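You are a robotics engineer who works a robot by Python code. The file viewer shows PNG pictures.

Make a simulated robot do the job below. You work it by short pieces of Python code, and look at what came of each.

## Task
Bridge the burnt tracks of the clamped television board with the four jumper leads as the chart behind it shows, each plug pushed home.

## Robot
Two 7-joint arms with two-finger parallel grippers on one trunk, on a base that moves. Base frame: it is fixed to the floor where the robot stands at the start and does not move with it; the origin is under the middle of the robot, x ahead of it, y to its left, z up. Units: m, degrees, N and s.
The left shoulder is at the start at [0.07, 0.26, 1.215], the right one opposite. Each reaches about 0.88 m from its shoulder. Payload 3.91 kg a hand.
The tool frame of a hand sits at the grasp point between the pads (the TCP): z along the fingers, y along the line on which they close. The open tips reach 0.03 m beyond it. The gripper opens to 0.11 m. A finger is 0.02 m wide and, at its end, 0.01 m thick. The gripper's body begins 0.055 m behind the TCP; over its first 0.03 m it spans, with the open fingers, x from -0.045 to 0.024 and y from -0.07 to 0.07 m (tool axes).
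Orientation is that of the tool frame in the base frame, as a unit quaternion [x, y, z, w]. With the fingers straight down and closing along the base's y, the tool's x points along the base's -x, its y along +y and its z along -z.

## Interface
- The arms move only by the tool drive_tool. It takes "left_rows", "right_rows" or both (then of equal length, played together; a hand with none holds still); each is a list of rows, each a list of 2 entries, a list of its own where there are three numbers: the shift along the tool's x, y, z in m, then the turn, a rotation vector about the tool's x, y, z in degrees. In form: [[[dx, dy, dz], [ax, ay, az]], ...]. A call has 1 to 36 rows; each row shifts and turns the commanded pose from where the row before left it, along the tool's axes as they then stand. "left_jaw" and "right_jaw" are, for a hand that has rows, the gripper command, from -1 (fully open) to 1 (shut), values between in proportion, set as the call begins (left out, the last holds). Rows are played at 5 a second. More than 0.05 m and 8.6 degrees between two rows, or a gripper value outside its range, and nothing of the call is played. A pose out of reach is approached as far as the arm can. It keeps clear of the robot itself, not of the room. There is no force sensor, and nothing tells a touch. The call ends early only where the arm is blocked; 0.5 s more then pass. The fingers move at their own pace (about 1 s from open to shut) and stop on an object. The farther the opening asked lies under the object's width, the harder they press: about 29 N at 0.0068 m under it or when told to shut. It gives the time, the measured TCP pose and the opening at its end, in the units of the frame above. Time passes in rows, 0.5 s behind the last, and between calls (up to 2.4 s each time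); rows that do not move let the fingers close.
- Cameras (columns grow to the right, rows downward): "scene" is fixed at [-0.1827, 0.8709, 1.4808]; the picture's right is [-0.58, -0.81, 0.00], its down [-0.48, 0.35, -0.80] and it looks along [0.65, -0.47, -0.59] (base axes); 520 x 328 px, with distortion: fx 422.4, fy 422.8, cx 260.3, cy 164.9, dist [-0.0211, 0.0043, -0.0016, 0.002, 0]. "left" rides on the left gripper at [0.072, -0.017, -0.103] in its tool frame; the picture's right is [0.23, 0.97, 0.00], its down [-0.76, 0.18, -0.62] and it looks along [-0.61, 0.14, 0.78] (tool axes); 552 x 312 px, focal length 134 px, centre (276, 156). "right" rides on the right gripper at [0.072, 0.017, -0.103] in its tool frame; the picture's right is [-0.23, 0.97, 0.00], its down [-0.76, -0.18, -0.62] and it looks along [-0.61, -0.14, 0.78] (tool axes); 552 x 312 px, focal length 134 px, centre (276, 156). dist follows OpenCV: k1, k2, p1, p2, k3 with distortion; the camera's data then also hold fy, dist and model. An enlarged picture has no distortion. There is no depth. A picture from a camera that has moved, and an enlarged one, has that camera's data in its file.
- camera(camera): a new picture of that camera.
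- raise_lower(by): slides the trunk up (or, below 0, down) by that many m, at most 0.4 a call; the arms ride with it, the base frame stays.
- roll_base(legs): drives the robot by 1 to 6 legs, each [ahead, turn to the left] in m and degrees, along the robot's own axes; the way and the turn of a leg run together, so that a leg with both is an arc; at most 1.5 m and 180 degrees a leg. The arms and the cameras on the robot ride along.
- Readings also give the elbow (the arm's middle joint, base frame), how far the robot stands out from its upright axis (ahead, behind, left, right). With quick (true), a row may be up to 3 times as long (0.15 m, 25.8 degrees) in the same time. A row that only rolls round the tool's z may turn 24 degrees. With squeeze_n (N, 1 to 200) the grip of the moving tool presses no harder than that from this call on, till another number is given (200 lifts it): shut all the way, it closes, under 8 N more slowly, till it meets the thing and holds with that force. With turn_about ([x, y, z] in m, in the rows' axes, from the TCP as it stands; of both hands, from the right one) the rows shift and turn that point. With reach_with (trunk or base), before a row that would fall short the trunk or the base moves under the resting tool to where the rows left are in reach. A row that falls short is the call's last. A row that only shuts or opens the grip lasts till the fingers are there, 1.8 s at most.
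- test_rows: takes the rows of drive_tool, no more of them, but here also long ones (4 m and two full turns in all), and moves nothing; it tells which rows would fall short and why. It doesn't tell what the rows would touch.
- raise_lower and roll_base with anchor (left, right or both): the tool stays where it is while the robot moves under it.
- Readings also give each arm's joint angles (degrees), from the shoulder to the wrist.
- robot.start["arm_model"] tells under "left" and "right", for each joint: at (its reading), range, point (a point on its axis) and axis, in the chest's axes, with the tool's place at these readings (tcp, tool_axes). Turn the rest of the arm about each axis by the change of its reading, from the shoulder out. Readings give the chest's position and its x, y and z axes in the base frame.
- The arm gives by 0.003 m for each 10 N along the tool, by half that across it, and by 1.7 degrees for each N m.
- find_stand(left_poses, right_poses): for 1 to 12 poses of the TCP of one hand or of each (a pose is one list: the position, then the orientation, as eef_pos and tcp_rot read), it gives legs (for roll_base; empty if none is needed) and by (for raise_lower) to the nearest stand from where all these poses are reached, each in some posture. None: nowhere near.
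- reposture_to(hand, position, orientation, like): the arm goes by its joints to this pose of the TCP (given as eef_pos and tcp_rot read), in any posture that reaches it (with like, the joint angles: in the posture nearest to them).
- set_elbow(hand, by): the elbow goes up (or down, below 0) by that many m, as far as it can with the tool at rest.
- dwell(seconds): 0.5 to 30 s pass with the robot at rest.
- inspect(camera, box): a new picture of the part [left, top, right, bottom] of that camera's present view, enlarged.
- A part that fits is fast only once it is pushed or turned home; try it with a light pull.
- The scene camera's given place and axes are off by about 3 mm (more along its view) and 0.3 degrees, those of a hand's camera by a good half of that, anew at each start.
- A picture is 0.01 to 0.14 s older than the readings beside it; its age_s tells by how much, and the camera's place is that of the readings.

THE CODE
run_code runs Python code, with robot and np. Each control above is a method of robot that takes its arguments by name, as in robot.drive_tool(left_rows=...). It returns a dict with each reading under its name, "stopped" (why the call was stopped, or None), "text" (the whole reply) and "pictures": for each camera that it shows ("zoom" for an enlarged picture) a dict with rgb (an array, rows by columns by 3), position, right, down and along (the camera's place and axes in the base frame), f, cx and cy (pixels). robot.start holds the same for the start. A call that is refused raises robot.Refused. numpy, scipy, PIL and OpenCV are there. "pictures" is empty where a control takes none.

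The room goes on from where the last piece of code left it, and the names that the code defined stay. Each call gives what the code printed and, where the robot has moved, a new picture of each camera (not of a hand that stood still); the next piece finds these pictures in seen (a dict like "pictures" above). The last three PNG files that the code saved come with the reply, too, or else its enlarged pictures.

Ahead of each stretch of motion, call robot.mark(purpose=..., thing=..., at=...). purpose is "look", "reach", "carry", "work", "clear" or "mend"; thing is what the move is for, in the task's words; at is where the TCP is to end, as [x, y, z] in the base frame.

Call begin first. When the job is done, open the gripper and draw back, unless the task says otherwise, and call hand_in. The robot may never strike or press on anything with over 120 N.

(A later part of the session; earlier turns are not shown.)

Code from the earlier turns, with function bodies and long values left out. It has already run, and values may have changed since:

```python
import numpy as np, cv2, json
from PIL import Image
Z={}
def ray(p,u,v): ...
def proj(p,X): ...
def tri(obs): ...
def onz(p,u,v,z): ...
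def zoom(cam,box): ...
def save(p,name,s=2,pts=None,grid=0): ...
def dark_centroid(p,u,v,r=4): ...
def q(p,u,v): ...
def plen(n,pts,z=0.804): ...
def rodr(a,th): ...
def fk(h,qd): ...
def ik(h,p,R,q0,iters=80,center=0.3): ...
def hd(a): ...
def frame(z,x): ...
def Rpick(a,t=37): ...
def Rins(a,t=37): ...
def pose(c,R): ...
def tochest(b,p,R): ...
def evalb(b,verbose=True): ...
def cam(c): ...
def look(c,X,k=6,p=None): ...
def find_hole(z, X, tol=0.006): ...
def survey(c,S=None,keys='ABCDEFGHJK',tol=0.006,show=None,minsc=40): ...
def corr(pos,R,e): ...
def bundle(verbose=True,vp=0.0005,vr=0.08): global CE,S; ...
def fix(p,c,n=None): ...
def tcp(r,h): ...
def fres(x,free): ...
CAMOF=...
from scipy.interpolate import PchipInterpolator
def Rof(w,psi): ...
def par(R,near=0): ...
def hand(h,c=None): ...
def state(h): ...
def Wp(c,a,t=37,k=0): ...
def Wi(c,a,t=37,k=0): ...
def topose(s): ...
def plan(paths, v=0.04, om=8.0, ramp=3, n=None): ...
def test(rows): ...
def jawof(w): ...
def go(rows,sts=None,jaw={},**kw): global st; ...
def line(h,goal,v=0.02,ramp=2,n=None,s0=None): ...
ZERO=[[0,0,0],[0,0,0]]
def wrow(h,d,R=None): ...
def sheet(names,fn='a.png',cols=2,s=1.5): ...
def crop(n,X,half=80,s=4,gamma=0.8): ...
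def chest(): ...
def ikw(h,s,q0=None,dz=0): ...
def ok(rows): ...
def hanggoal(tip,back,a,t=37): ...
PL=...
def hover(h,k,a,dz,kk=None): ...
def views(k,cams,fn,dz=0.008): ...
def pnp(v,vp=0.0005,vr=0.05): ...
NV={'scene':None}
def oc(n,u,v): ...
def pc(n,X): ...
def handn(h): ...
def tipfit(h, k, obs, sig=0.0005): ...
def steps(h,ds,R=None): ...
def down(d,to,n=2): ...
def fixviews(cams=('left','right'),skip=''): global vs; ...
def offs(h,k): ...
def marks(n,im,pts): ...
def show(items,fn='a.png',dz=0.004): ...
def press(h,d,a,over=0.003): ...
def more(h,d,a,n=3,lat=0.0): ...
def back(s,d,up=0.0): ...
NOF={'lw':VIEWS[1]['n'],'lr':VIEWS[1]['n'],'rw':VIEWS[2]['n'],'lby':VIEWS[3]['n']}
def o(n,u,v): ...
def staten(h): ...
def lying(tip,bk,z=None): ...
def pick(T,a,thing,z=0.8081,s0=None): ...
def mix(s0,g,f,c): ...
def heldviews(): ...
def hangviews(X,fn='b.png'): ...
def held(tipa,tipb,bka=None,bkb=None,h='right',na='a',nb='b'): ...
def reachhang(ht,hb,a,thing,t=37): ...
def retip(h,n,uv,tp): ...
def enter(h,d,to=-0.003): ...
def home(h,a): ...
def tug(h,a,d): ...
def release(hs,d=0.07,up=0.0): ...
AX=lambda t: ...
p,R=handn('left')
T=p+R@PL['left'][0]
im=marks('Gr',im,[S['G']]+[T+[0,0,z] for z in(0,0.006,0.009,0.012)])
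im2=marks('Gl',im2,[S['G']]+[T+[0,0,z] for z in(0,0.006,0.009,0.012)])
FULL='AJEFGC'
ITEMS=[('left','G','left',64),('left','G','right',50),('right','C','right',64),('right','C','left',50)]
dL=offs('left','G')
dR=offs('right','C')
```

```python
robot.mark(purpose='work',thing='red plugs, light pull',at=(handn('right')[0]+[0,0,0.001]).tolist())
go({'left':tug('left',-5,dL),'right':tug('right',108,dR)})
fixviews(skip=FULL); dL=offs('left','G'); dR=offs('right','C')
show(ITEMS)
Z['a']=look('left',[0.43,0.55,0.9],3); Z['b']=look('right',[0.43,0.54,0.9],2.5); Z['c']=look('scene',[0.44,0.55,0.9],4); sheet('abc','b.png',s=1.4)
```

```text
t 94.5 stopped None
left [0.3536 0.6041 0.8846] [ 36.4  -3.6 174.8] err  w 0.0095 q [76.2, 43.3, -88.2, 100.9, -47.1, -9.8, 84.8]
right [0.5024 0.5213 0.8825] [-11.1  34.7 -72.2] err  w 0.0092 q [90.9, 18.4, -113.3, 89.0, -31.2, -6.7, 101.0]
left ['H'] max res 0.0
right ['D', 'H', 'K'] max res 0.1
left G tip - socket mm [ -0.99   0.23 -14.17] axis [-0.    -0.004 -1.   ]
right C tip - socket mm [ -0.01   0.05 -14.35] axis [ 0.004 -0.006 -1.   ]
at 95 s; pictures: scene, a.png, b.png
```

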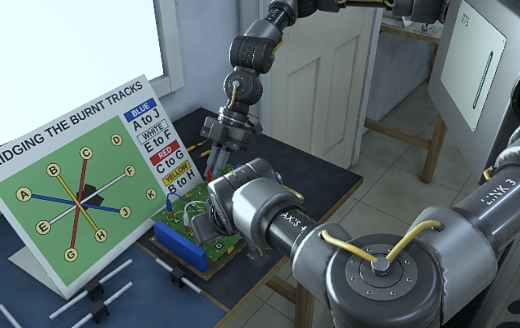

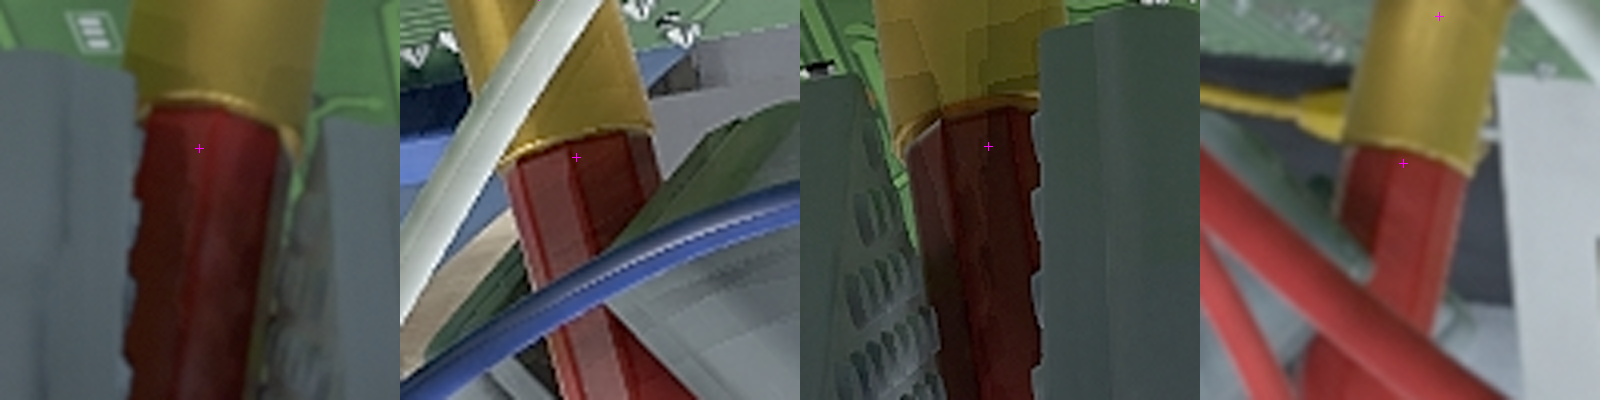

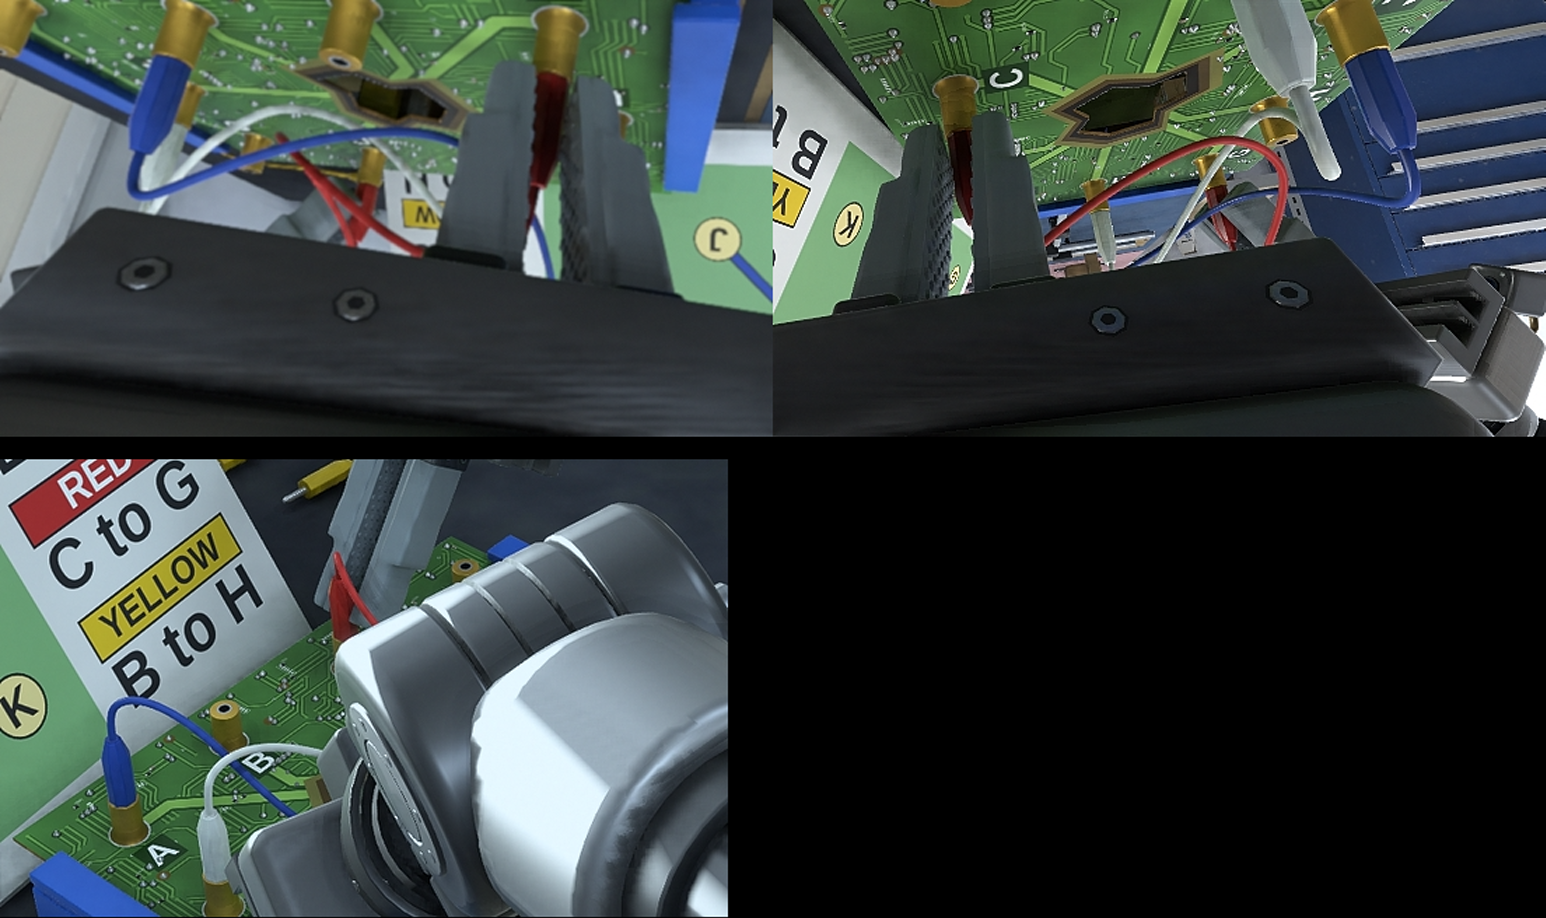

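```python
rows,sts=release(('left','right'),{'left':0.11,'right':0.08})
if ok(rows):
    robot.mark(purpose='clear',thing='red plugs',at=topose(sts['right'][-1])[0].tolist())
    go(rows,sts,jaw={'left':jawof(0.03),'right':jawof(0.03)})
    fixviews(skip=FULL)
    Z['a']=look('left',[0.43,0.55,0.9],3); Z['b']=look('right',[0.43,0.54,0.9],2.5); Z['c']=look('scene',[0.44,0.55,0.9],4); sheet('abc','b.png',s=1.4)
for a,b in(((250,388),(455,450)),((304,175),(503,220))):
    P=[onz(*o('y',*q_),0.808) for q_ in(a,b)]; d=P[0]-P[1]; print(P,np.linalg.norm(d),np.degrees(np.arctan2(d[1],d[0])))
```

```text
8 rows: every row is in reach
t 97.7 stopped None
left [0.2885 0.6103 0.9729] [ 36.4  -3.6 174.8] err [ 0.2 -0.2  0.  -0.   0.  -0. ] w 0.0295 q [84.0, 54.2, -83.4, 113.0, -56.3, -3.8, 91.4]
right [0.5161 0.4755 0.947 ] [-11.1  34.6 -72.2] err [-0.7 -0.5  0.1  0.  -0.1  0. ] w 0.0302 q [97.6, 26.4, -111.0, 101.0, -36.3, -6.8, 104.9]
left ['H'] max res 0.0
right ['D', 'H', 'K'] max res 0.1
[array([0.6795, 0.4572, 0.808 ]), array([0.6879, 0.4137, 0.808 ])] 0.04430862420312287 100.91745178781093
[array([0.7245, 0.4811, 0.808 ]), array([0.7335, 0.4379, 0.808 ])] 0.04406370738342114 101.80527327828665
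at 98 s; pictures: scene, right, left, b.png
```

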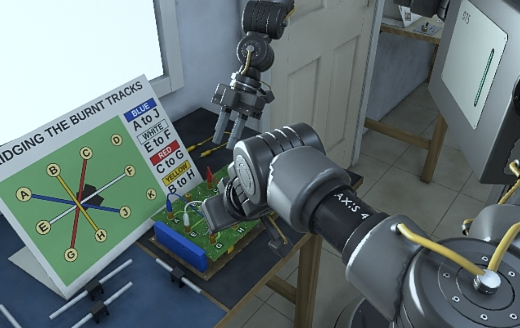

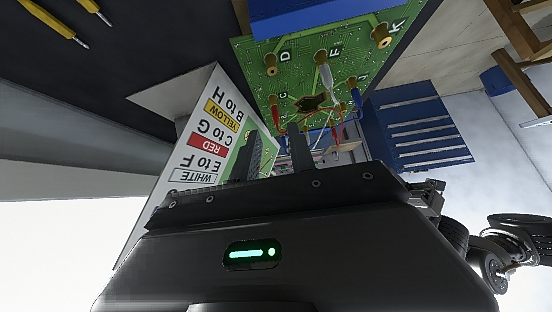

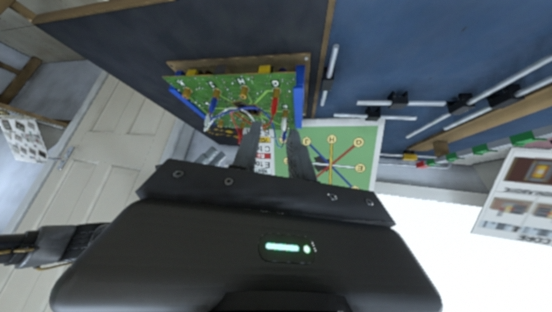

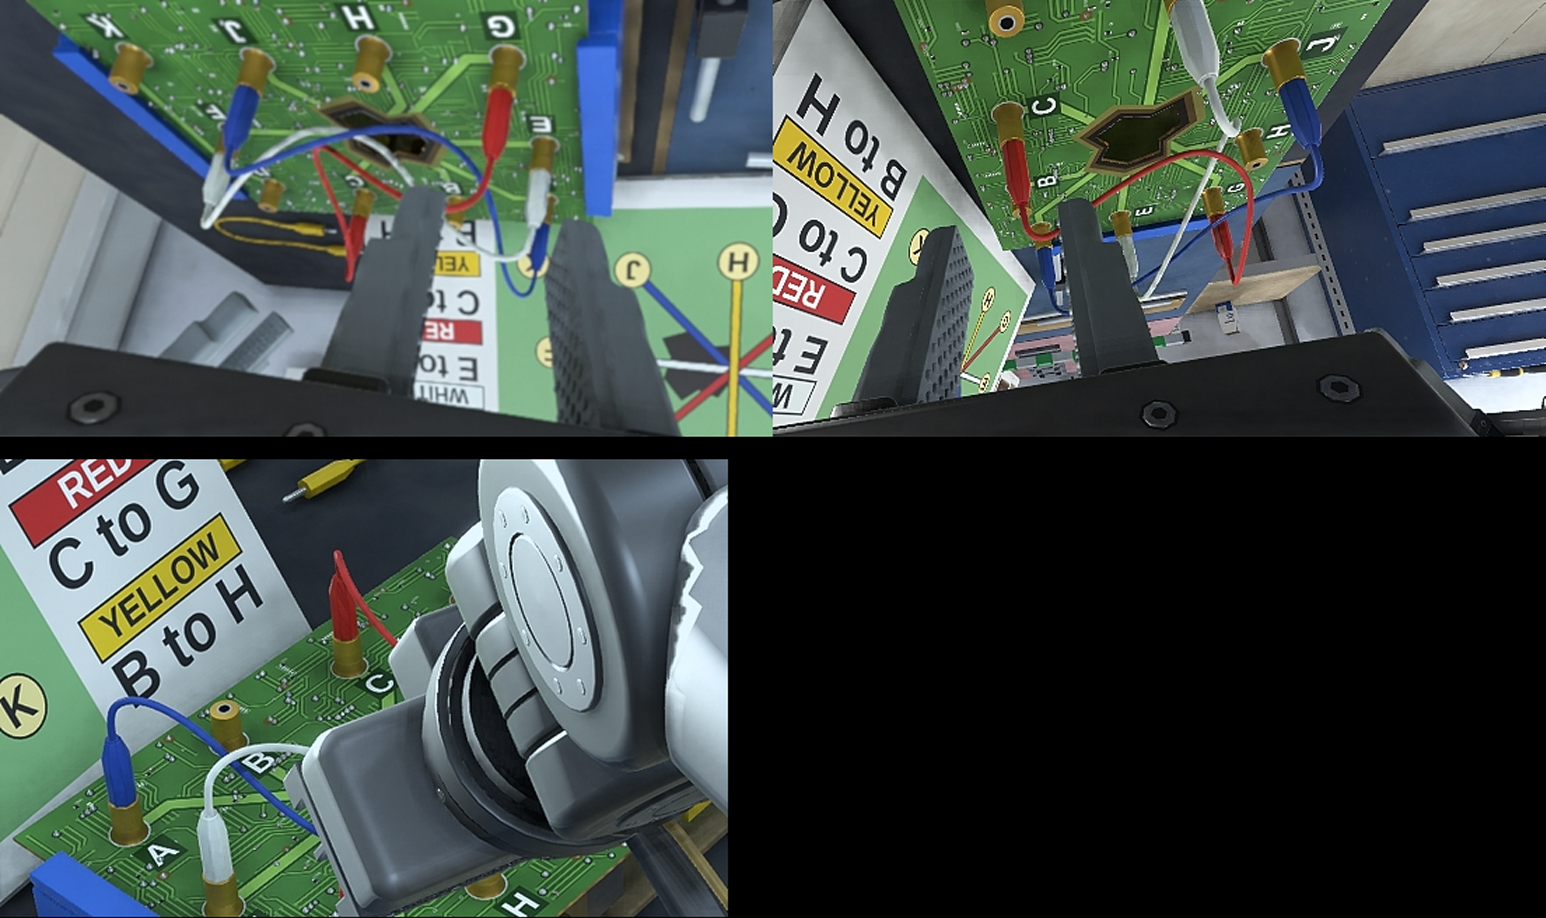

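```python
yt=np.array([0.6795,0.4572,0.808]); ay=101
sr=staten('right'); gr=Wp(yt-0.0265*hd(ay)+[0,0,0.04],ay)
rows,sts=plan({'right':([0,0.42,0.82,1],[sr,mix(sr,gr,0.42,[0.59,0.425,0.95]),mix(sr,gr,0.85,[0.67,0.425,0.885]),gr])},v=0.025,om=8.3,ramp=2)
if ok(rows):
    robot.mark(purpose='reach',thing='yellow jumper lead',at=topose(gr)[0].tolist())
    go(rows,sts)
    fixviews(('right',),skip=FULL)
    Z['p']=look('right',yt-0.022*hd(ay),6); save(Z['p'],'a.png',2)
```

```text
24 rows: every row is in reach
t 102.8 stopped None
right [0.6852 0.4311 0.8472] [-10.1  52.2 101. ] err [ 0.6 -0.  -0.8 -0.   0.2 -0. ] w 0.0302 q [85.7, 39.6, -126.0, 83.0, 1.7, 5.6, -92.9]
right ['B', 'D'] max res 0.0
at 103 s; pictures: scene, right, a.png
```

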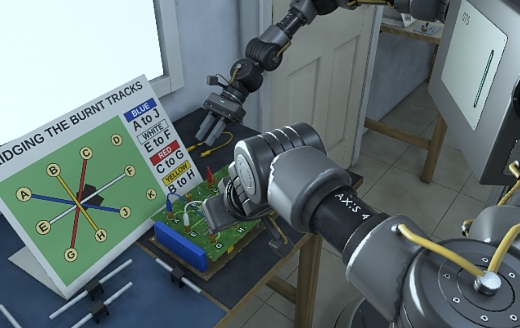

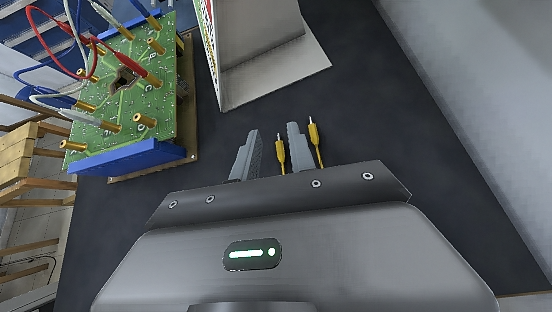

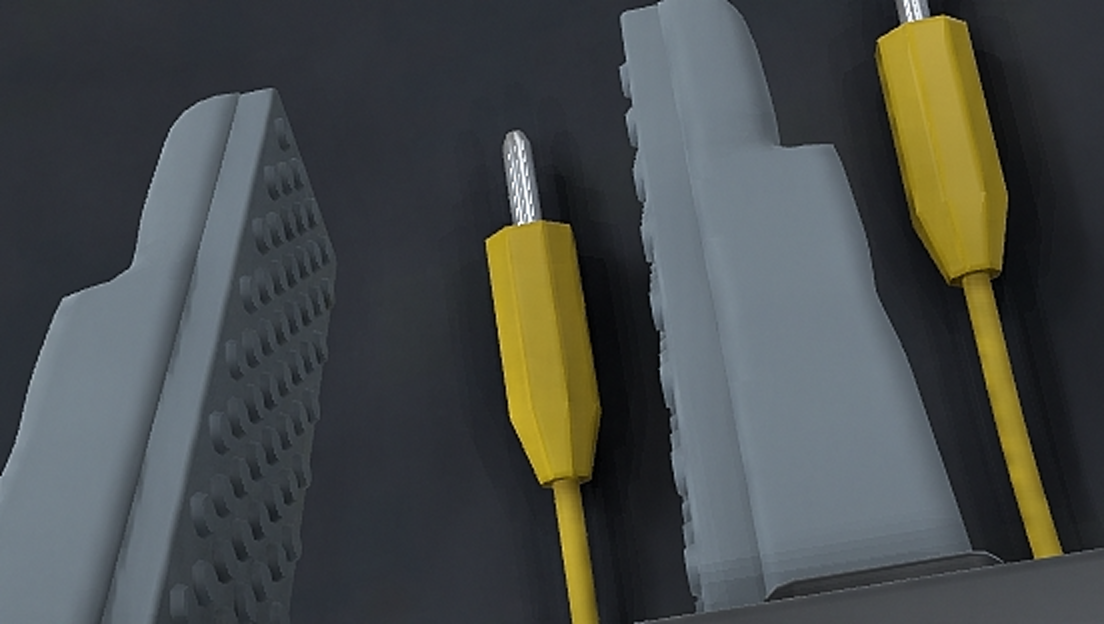

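```python
T,ay=lying((514,130),(566,481))
pick(T,ay,'yellow jumper lead')
fixviews(('right',),skip=FULL); print(staten('right'))
```

```text
tip [0.6798 0.457  0.808 ] len 0.04391789130629495 head 100.7338792290225
5 rows: every row is in reach
t 104.0 stopped None
right [0.6842 0.4315 0.8091] [-10.2  52.2 100.9] err [-0.4  0.5  1.  -0.3  0.1  0.2] w 0.0302 q [80.5, 37.5, -125.4, 77.9, 4.6, 6.6, -94.4]
t 104.8 stopped None
right [0.6843 0.4317 0.8089] [-10.2  52.2 100.9] err  w 0.0088 q [80.4, 37.5, -125.4, 77.9, 4.6, 6.7, -94.4]
right [] max res None
[  0.6843   0.4317   0.8089 -10.1533  52.1661 100.8798]
at 105 s; pictures: scene, right, a.png
```

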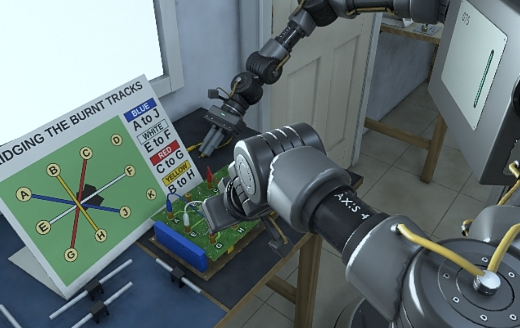

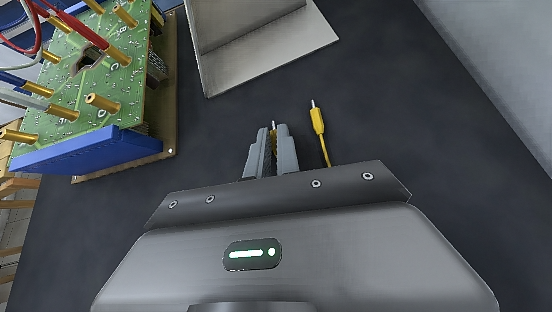

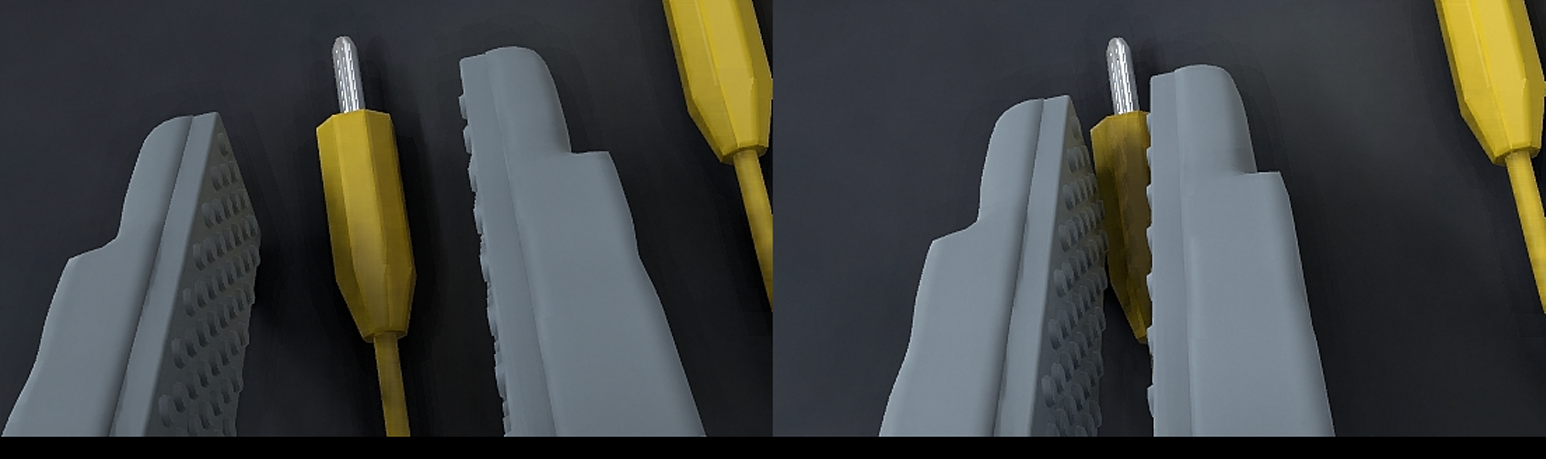

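```python
sl,sr=state('left'),staten('right')
g=Wi([0.455,0.49,1.19],100,k=-1); gl=Wi([0.382,0.515,0.985],0)
W=[sr,mix(sr,g,0.06,[0.68,0.42,0.86]),mix(sr,g,0.5,[0.635,0.375,1.03]),mix(sr,g,0.8,[0.545,0.405,1.165]),g]
rows,sts=plan({'left':([0,0.45,0.9,1],[sl,sl,gl,gl]),'right':([0,0.1,0.5,0.8,1],W)},v=0.024,om=8.3,ramp=4)
if ok(rows):
    robot.mark(purpose='carry',thing='yellow jumper lead',at=topose(g)[0].tolist())
    go(rows,sts)
```

```text
29 rows: every row is in reach
t 111.1 stopped None
left [0.38   0.5155 0.9842] [ 36.8   0.1 180.1] err [-2.   0.5 -0.8 -0.2  0.1  0.1] w 0.0295 q [86.8, 35.2, -84.3, 118.4, -62.6, -19.5, 117.4]
right [0.4549 0.4912 1.1886] [ -6.   36.4 -80.3] err [-0.1  1.2 -1.4  0.4 -0.  -0.3] w 0.0088 q [119.0, 18.8, -91.8, 101.3, -61.4, 5.6, 131.2]
at 113 s; pictures: scene, right, left
```

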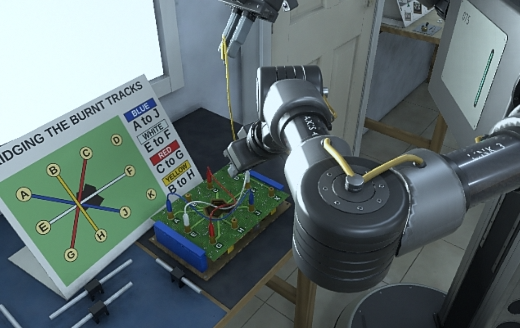

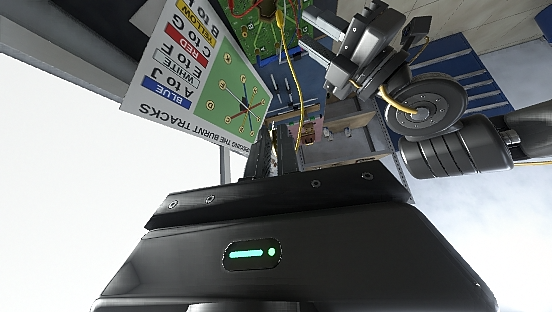

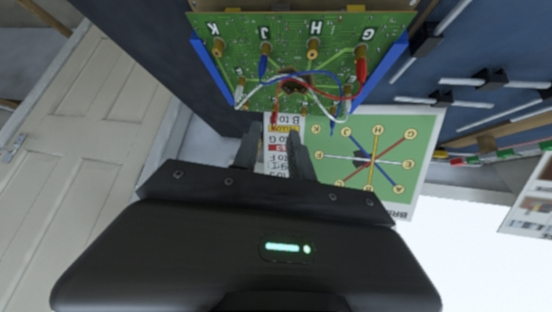

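```python
fixviews(skip=FULL)
s=staten('right'); Z['a']=look('right',s[:3],6); Z['b']=look('scene',s[:3],6); CAMOF.update(a='right',b='scene')
Image.fromarray(np.hstack([crop('a',s[:3]-[0,0,0.003],128,2.5,0.6),crop('b',s[:3]-[0,0,0.004],80,4)])).save('a.png')
X=np.array([0.428,0.50,0.975]); Z['c']=look('right',X,6); Z['e']=look('left',X,6); Z['d']=look('scene',X,6); CAMOF.update(c='right',e='left',d='scene')
Image.fromarray(np.hstack([crop('c',X,128,2),crop('e',X,128,2),crop('d',X,128,2)])).save('b.png')
NVR=NV['right'].copy(); HR=handn('right')
```

```text
left ['B', 'D', 'H', 'K'] max res 0.1
right ['B'] max res 0.0
at 114 s; pictures: a.png, b.png
```

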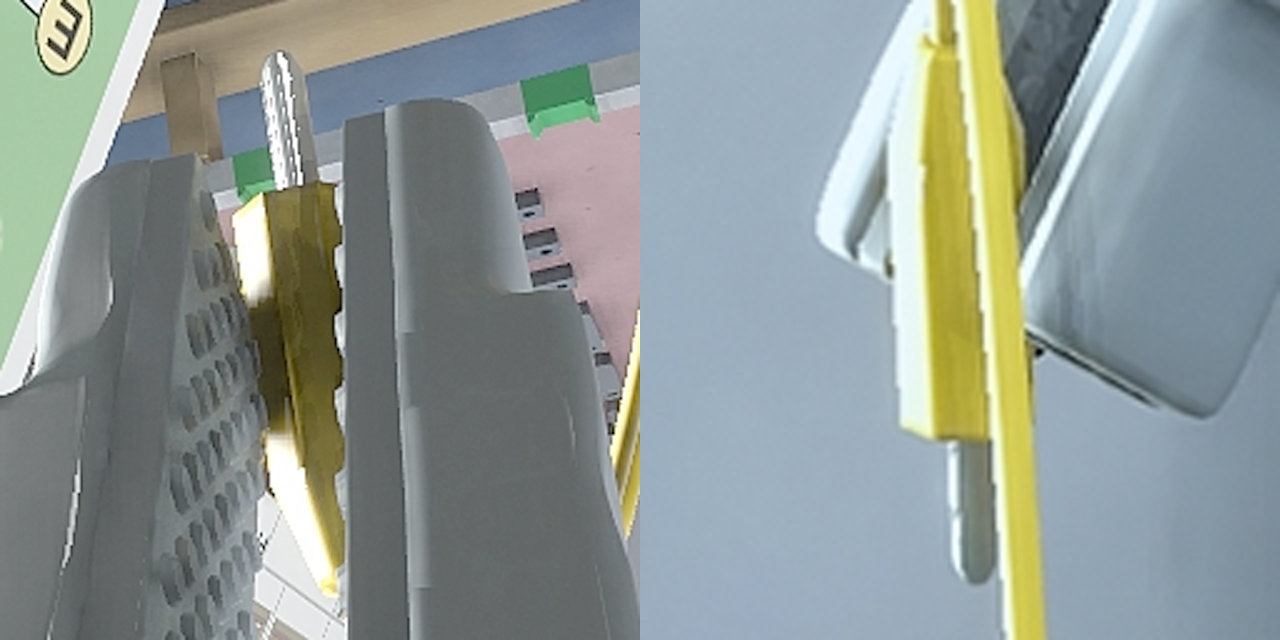

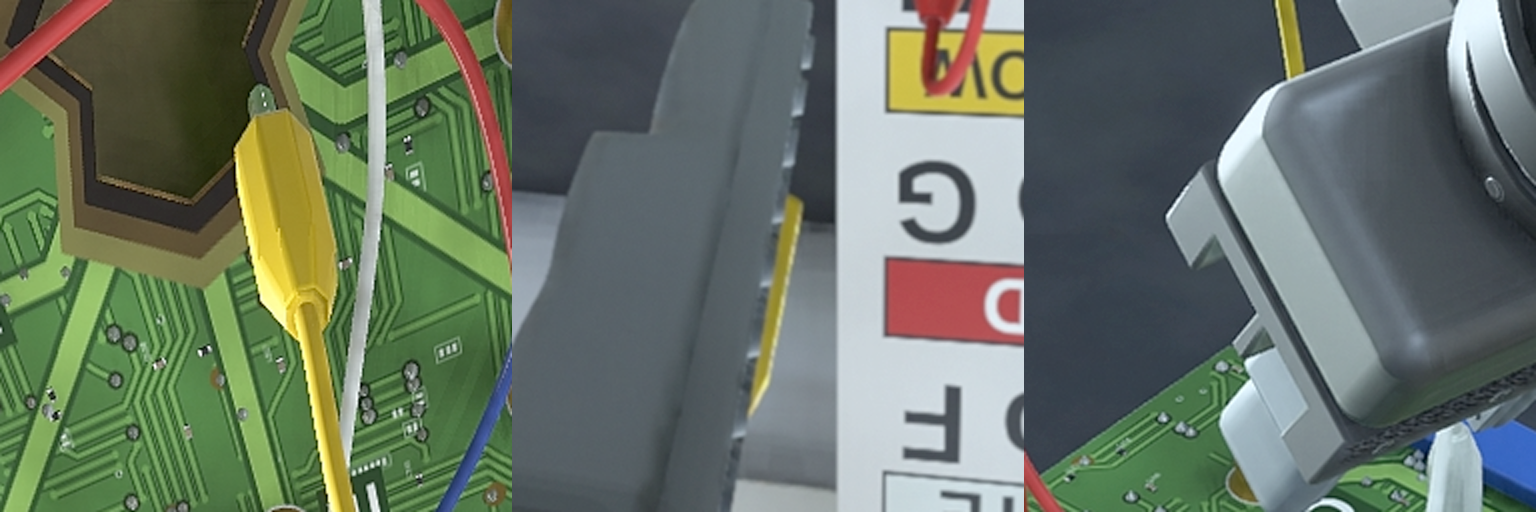

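```python
p,R=HR; tip,e=tri([oc('a',279,50),oc('b',976-640,585)]); bk,e2=tri([oc('a',354,595),oc('b',950-640,44)]); d=R.T@(tip-bk)
print('right tip',R.T@(tip-p),e,'back',R.T@(bk-p),e2,np.linalg.norm(d),np.degrees(np.arctan2(d[0],d[2]))); tpr=R.T@(tip-p)
hb,e=tri([oc('c',309,308),oc('e',204,440)]); ht,e2=tri([oc('c',261,85),oc('e',270,89)]); print(hb,e,ht,e2,ht-hb,np.linalg.norm(ht-hb))
reachhang(ht,hb,0,'yellow jumper lead, second plug')
```

```text
right tip [ 0.0086 -0.0001  0.0467] [0.3, 0.3] back [-0.0179 -0.0001  0.0114] [0.3, 0.3] 0.04407047449721306 36.94506441538198
[0.4243 0.4971 1.    ] [0.6, 0.6] [0.4246 0.4976 0.9551] [0.0, 0.0] [ 0.0003  0.0005 -0.0449] 0.044942916930479505
6 rows: every row is in reach
t 115.3 stopped None
left [0.43   0.4977 0.9825] [ 37.4   0.1 180.1] err [0.7 0.4 0.6 0.4 0.1 0.1] w 0.0315 q [87.1, 27.6, -85.4, 111.8, -61.5, -21.0, 117.9]
left ['B', 'D', 'H', 'K'] max res 0.1
right ['B'] max res 0.0
at 115 s; pictures: scene, left, b.png
```

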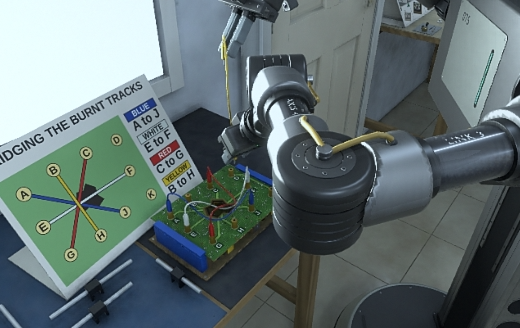

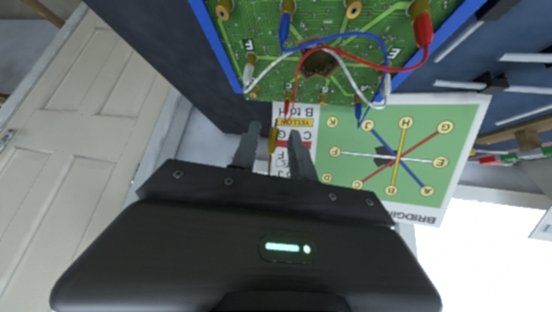

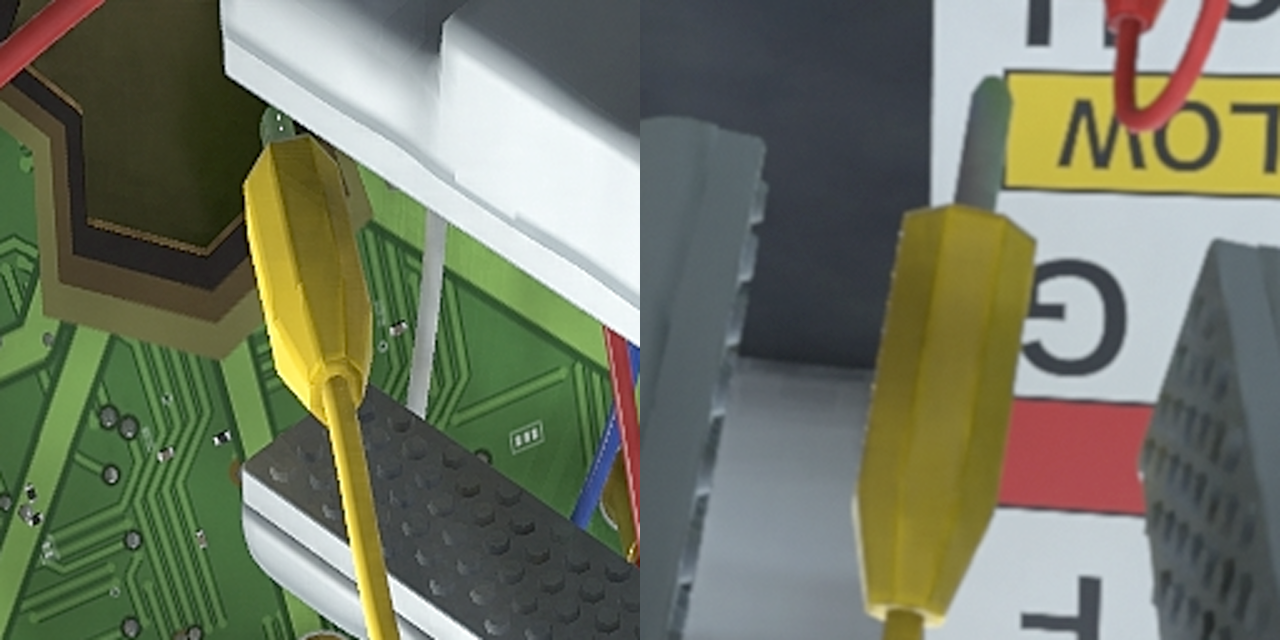

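```python
tpl=held((995-640,74),(276,106),(903-640,613),(337,385),h='left',na='e',nb='c')
go({'left':[ZERO]},jaw={'left':1.0})
fixviews(skip=FULL); hangviews((ht+hb)/2)
Z['w1']=look('scene',[0.43,0.55,0.895],4.2); Z['w2']=look('left',[0.41,0.545,0.895],2.2); CAMOF.update(w1='scene',w2='left'); NOF['w2']=NV['left'].copy()
save(Z['w1'],'w1.png',2); save(Z['w2'],'w2.png',2)
```

```text
tip tool [ 0.0118 -0.0005  0.0454] [0.1, 0.1]
back tool [-0.0144 -0.0011  0.01  ] [0.1, 0.1] len 0.04410766877253022 angle 36.55763244384963
t 116.1 stopped None
left [0.4301 0.4979 0.9822] [ 37.4   0.1 180.1] err  w 0.0089 q [87.0, 27.6, -85.4, 111.8, -61.5, -20.9, 117.8]
left ['B', 'D', 'H', 'K'] max res 0.1
right ['B'] max res 0.0
at 116 s; pictures: scene, left, b.png, w1.png, w2.png
```

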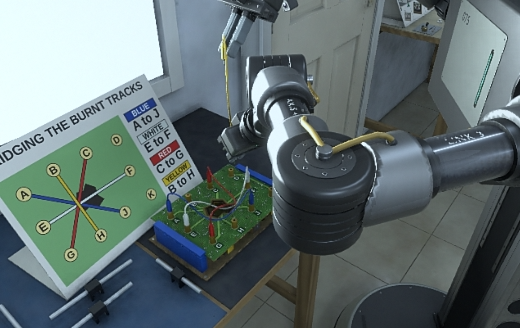

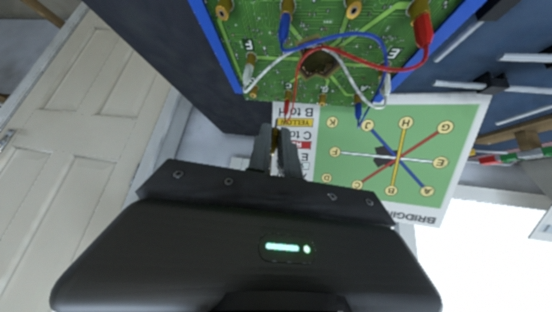

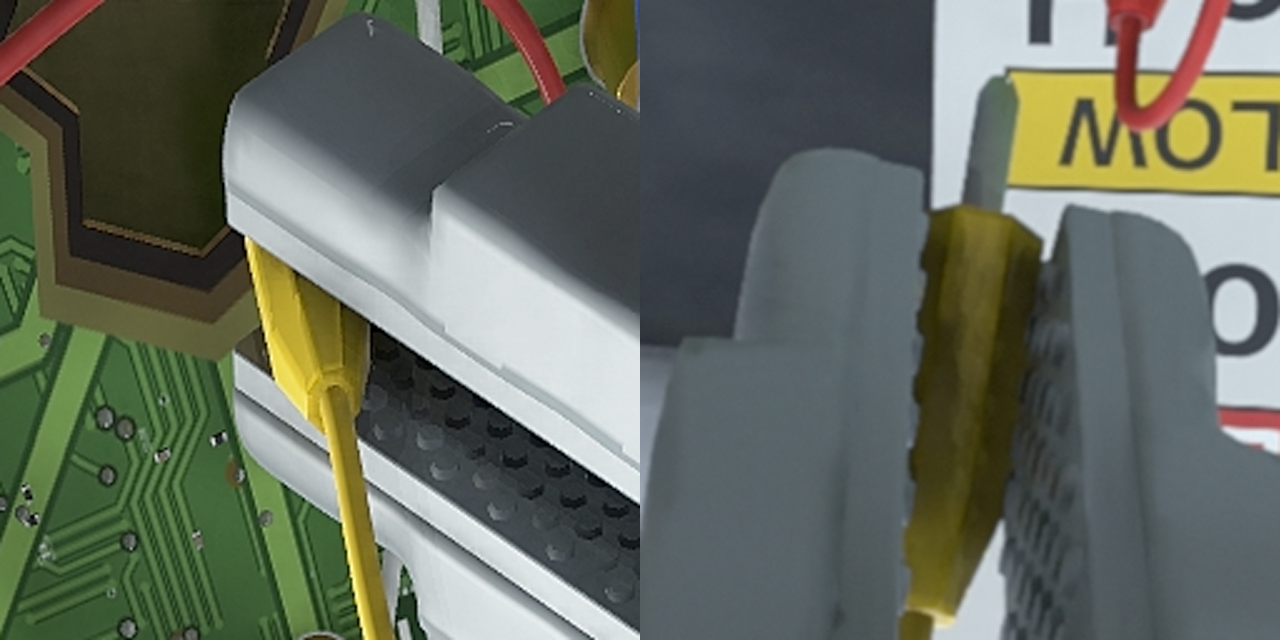

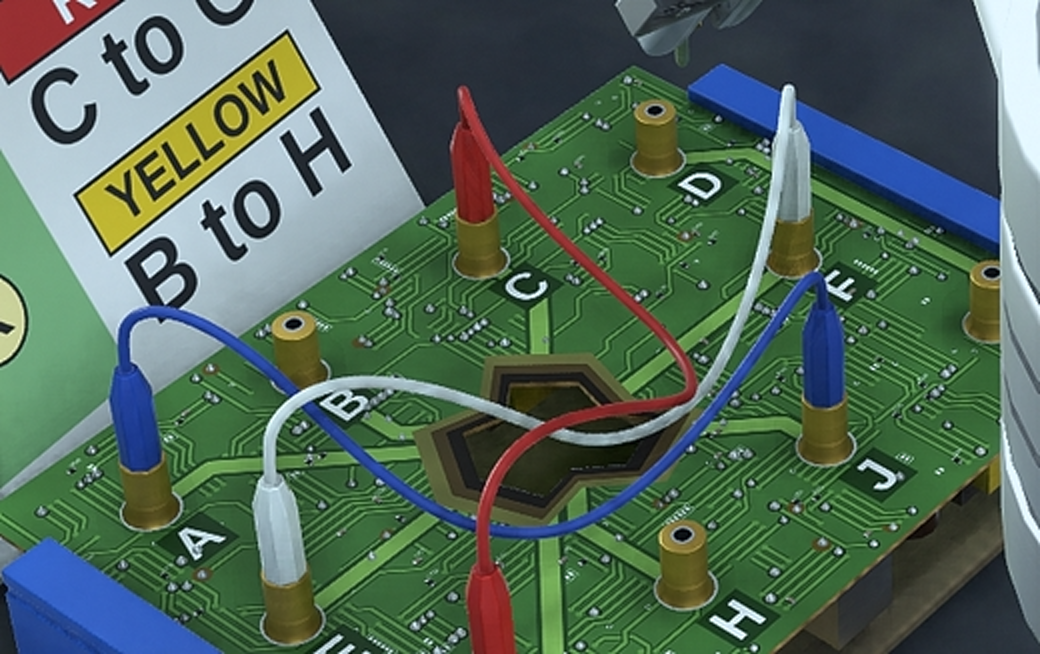

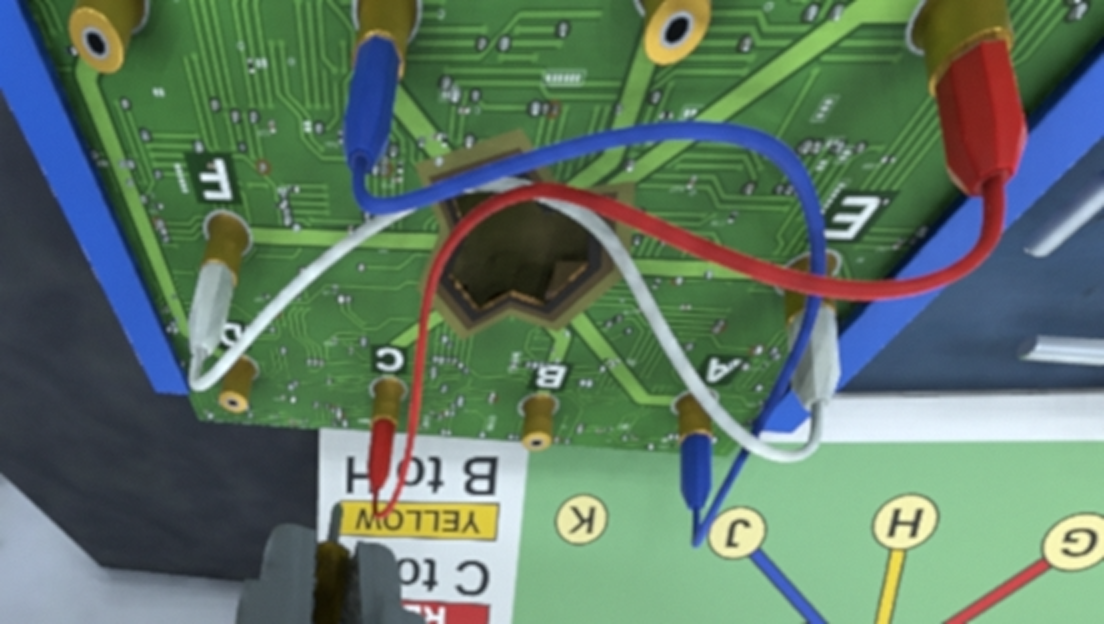

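```python
def dens(P,n=400):
    P=np.array(P,float); t=np.r_[0,np.cumsum(np.linalg.norm(np.diff(P,axis=0),axis=1))]; return PchipInterpolator(t,P,axis=0)(np.linspace(0,t[-1],n))
def curve3(P1,P2):
    A=dens(P1,120);B=dens(P2,240)
    r1=[ray(*o('w1',*a)) for a in A]; r2=[ray(*o('w2',*b)) for b in B]
    o1,o2=r1[0][0],r2[0][0]; D1=np.array([d for _,d in r1]); D2=np.array([d for _,d in r2])
    N=np.cross(D1[:,None],D2[None]); C=np.abs(N@(o2-o1))/np.linalg.norm(N,axis=2)
    acc=np.full(C.shape,1e9); acc[0,0]=C[0,0]; prev={}
    for i in range(1,len(A)):
        for j in range(len(B)):
            js=np.arange(max(0,j-8),j+1); c=acc[i-1,js]+1e-4*(j-js-2)**2; k=np.argmin(c); acc[i,j]=c[k]+C[i,j]; prev[i,j]=js[k]
    j=len(B)-1; out=[]
    for i in range(len(A)-1,0,-1): out.append(tri([o('w1',*A[i]),o('w2',*B[j])])[0]); j=prev[i,j]
    return np.array(out[::-1])
blue=curve3([(125,368),(125,328),(155,312),(220,335),(285,385),(350,448),(430,503),(520,532),(580,520),(650,475),(720,400),(780,315),(812,278),(822,305)],
 [(697,505),(697,543),(715,510),(760,425),(800,340),(818,260),(805,190),(760,142),(690,130),(600,140),(500,172),(420,200),(372,205),(358,160)])
red=curve3([(466,122),(462,90),(478,125),(520,195),(590,268),(660,330),(690,385),(660,406),(600,413),(535,435),(495,475),(483,520),(486,570)],
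 [(377,490),(380,515),(400,490),(414,420),(425,320),(450,245),(500,203),(560,193),(640,222),(760,272),(880,290),(975,255),(995,180)])
for n,c in(('blue',blue),('red',red)):
    print(n,'top',c[:,2].max()); print(np.round(c[::8],3).tolist())
    for k in 'BH':
        i=np.argmin(np.linalg.norm(c[:,:2]-S[k][:2],axis=1)); print('  ',k,np.round(c[i]-S[k],3))
```

```text
blue top 0.9217254932357205
[[0.465, 0.64, 0.905], [0.459, 0.634, 0.92], [0.443, 0.626, 0.921], [0.429, 0.62, 0.917], [0.415, 0.615, 0.91], [0.401, 0.611, 0.904], [0.389, 0.605, 0.898], [0.378, 0.596, 0.893], [0.37, 0.584, 0.887], [0.365, 0.57, 0.888], [0.363, 0.555, 0.892], [0.371, 0.537, 0.89], [0.372, 0.524, 0.898], [0.376, 0.51, 0.906], [0.38, 0.495, 0.913]]
   B [-0.032  0.048  0.051]
   H [0.005 0.002 0.021]
red top 0.9223603900332956
[[0.502, 0.522, 0.905], [0.492, 0.525, 0.914], [0.477, 0.527, 0.909], [0.467, 0.525, 0.901], [0.456, 0.523, 0.894], [0.444, 0.519, 0.888], [0.431, 0.516, 0.885], [0.416, 0.515, 0.883], [0.397, 0.519, 0.884], [0.378, 0.54, 0.898], [0.373, 0.556, 0.909], [0.367, 0.573, 0.918], [0.362, 0.587, 0.922], [0.357, 0.598, 0.92], [0.352, 0.604, 0.911]]
   B [-0.006 -0.058  0.042]
   H [0.014 0.005 0.034]
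at 116 s; pictures: none, as the robot has not moved
```

```python
Z['w3']=look('right',[0.385,0.555,0.89],3.5); CAMOF['w3']='right'; NOF['w3']=NV['right'].copy()
def over(n,curves,fn):
    f=fix(Z[n],CAMOF[n],NOF.get(n)); save(Z[n],fn,2,pts=[proj(f,X)-.5 for c in curves for X in c])
Hax=[S['H']+[0,0,z] for z in(0,0.01,0.02,0.03,0.04)]
over('w3',[blue[::4],red[::4],Hax],'a.png'); over('w2',[blue[::4],red[::4],Hax],'b.png'); over('w1',[blue[::4],red[::4],Hax],'c.png')
```

```text
at 116 s; pictures: a.png, b.png, c.png
```

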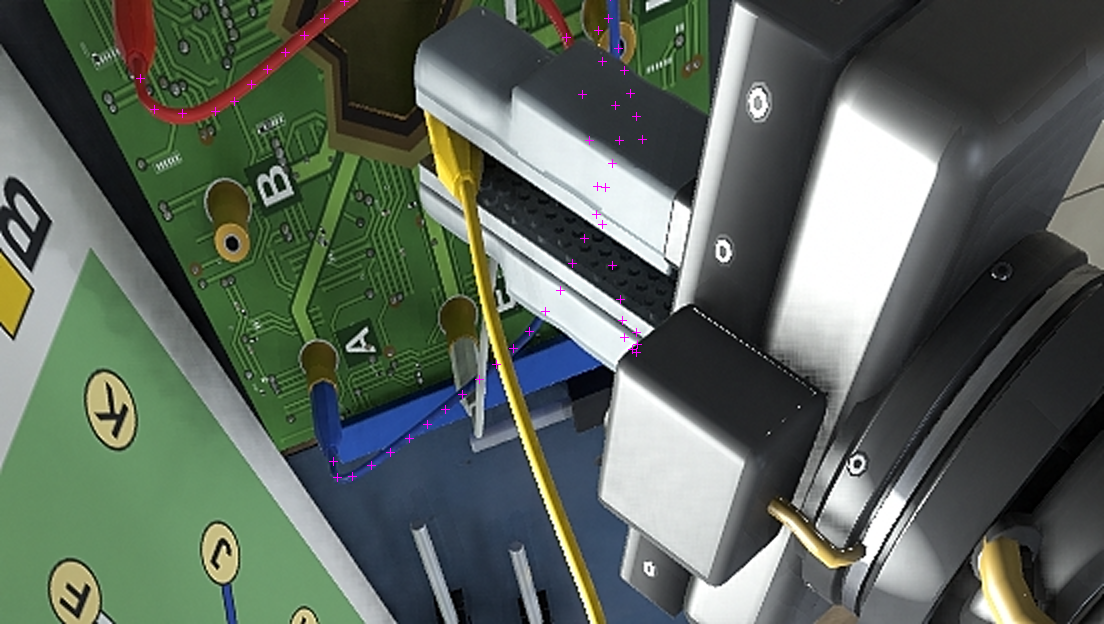

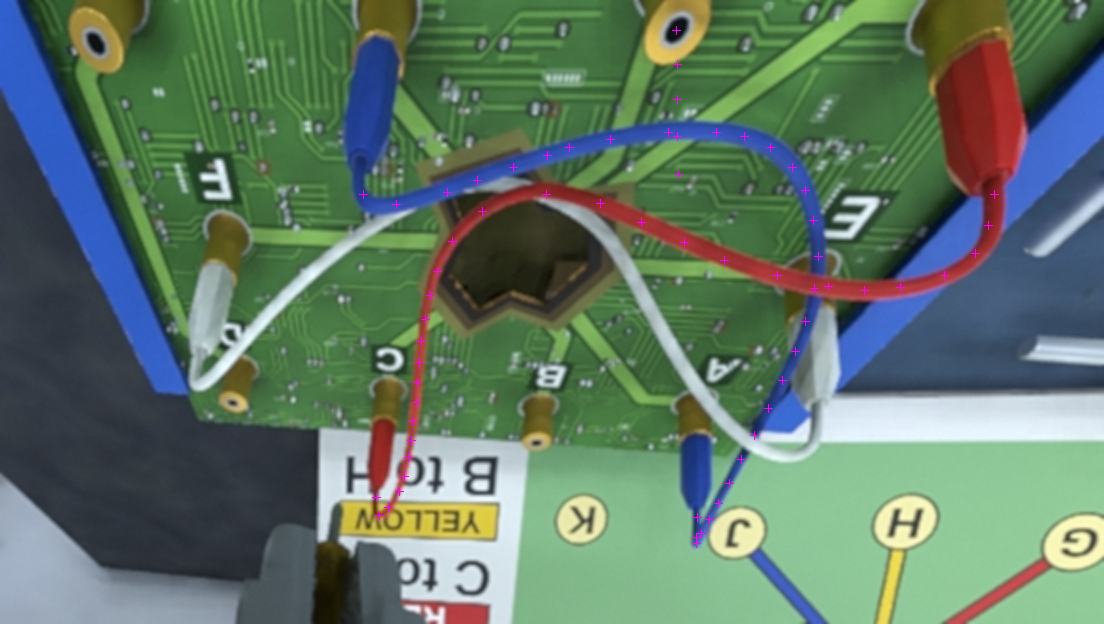

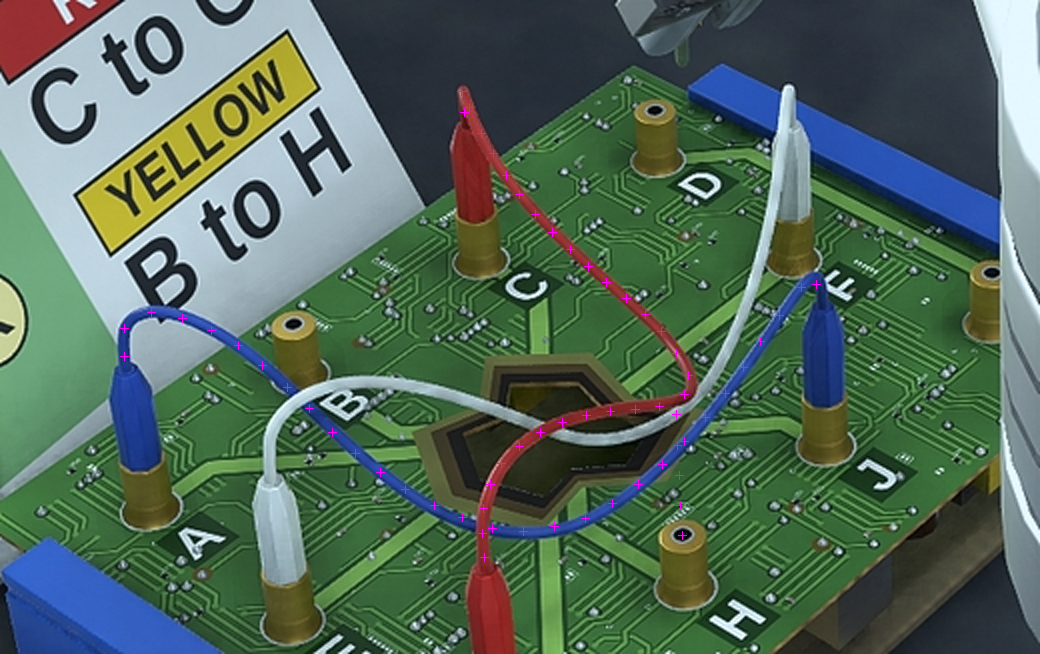

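```python
p,R=handn('left'); bk,e=tri([oc('e',920-640,614),oc('c',334,394)]); bt=R.T@(bk-p); print('back tool',bt,e)
tpl2=retip('left','e',(1003-640,74),tpl+(bt-[-0.0144,-0.0011,0.0100])*[1,0.5,1]); d=tpl2-bt; print(tpl2,np.linalg.norm(d),np.degrees(np.arctan2(d[0],d[2])))
PL['left']=(tpl2,AX(36.5)); PL['right']=(tpr,AX(36.9))
gl=hover('left','H',10,0.004); gr=hover('right','B',116,0.005)
sl,sr=staten('left'),staten('right')
f=gl[:3]-0.028*hd(10)
l1=mix(sl,gl,0.5,[0.375,0.522,0.982]); l2=mix(sl,gl,0.95,f+[0,0,0.045]); l3=mix(sl,gl,1,f+[0.003,0,0.003])
r1=mix(sr,gr,0.3,[0.462,0.515,1.135]); r2=mix(sr,gr,0.6,[0.475,0.555,1.045]); r3=mix(sr,gr,0.95,gr[:3]+[-0.002,-0.003,0.05])
rows,sts=plan({'left':([0,0.25,0.52,0.78,1],[sl,l1,l2,l3,gl]),'right':([0,0.25,0.52,0.8,1],[sr,r1,r2,r3,gr])},v=0.022)
print(np.round(np.linalg.norm(sts['left'][:,:3]-sts['right'][:,:3],axis=1),3)); print(np.round((sts['left'][:,:3]-gl[:3])*1e3).astype(int).tolist())
if ok(rows):
    robot.mark(purpose='carry',thing='yellow jumper lead, to sockets H and B',at=topose(gr)[0].tolist())
    go(rows,sts)
    fixviews(skip=FULL); dL=offs('left','H'); dR=offs('right','B')
    show([('left','H','left',100),('left','H','scene',50),('left','H','right',64),('right','B','right',64),('right','B','left',50),('right','B','scene',40)],dz=0.008)
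```

```text
back tool [-0.0144 -0.0003  0.0099] [0.3, 0.3]
[0.0117 0.     0.0453] 0.04391170301039089 36.42154202582052
[0.208 0.207 0.202 0.193 0.182 0.173 0.171 0.171 0.172 0.171 0.169 0.167 0.166 0.164 0.16  0.151 0.141 0.133 0.131]
[[65, -47, 81], [62, -46, 81], [52, -42, 81], [36, -35, 81], [19, -27, 81], [6, -21, 80], [-6, -16, 75], [-15, -11, 67], [-23, -7, 58], [-27, -5, 48], [-28, -5, 39], [-27, -5, 28], [-27, -5, 17], [-26, -5, 7], [-24, -5, 3], [-19, -4, 1], [-9, -2, 0], [-3, -1, 0], [0, 0, 0]]
18 rows: every row is in reach
t 120.1 stopped None
left [0.3649 0.5445 0.9017] [ 35.9   6.3 189.9] err [ 0.4 -1.   0.7 -0.1 -0.  -0.1] w 0.0089 q [77.6, 37.5, -88.7, 115.2, -55.3, -30.9, 115.1]
right [0.4875 0.5861 0.9029] [-16.4  32.9 -64. ] err [-1.6  1.6  1.6 -0.3 -0.2  0. ] w 0.0088 q [89.1, 9.3, -108.1, 69.8, -35.4, 7.2, 89.5]
left ['H', 'K'] max res 0.2
right ['B', 'H'] max res 0.2
left H tip - socket mm [0.41 0.09 4.6 ] axis [-0.001 -0.001 -1.   ]
right B tip - socket mm [-1.87  0.02  5.85] axis [-0.003 -0.004 -1.   ]
at 120 s; pictures: scene, right, left, a.png
```

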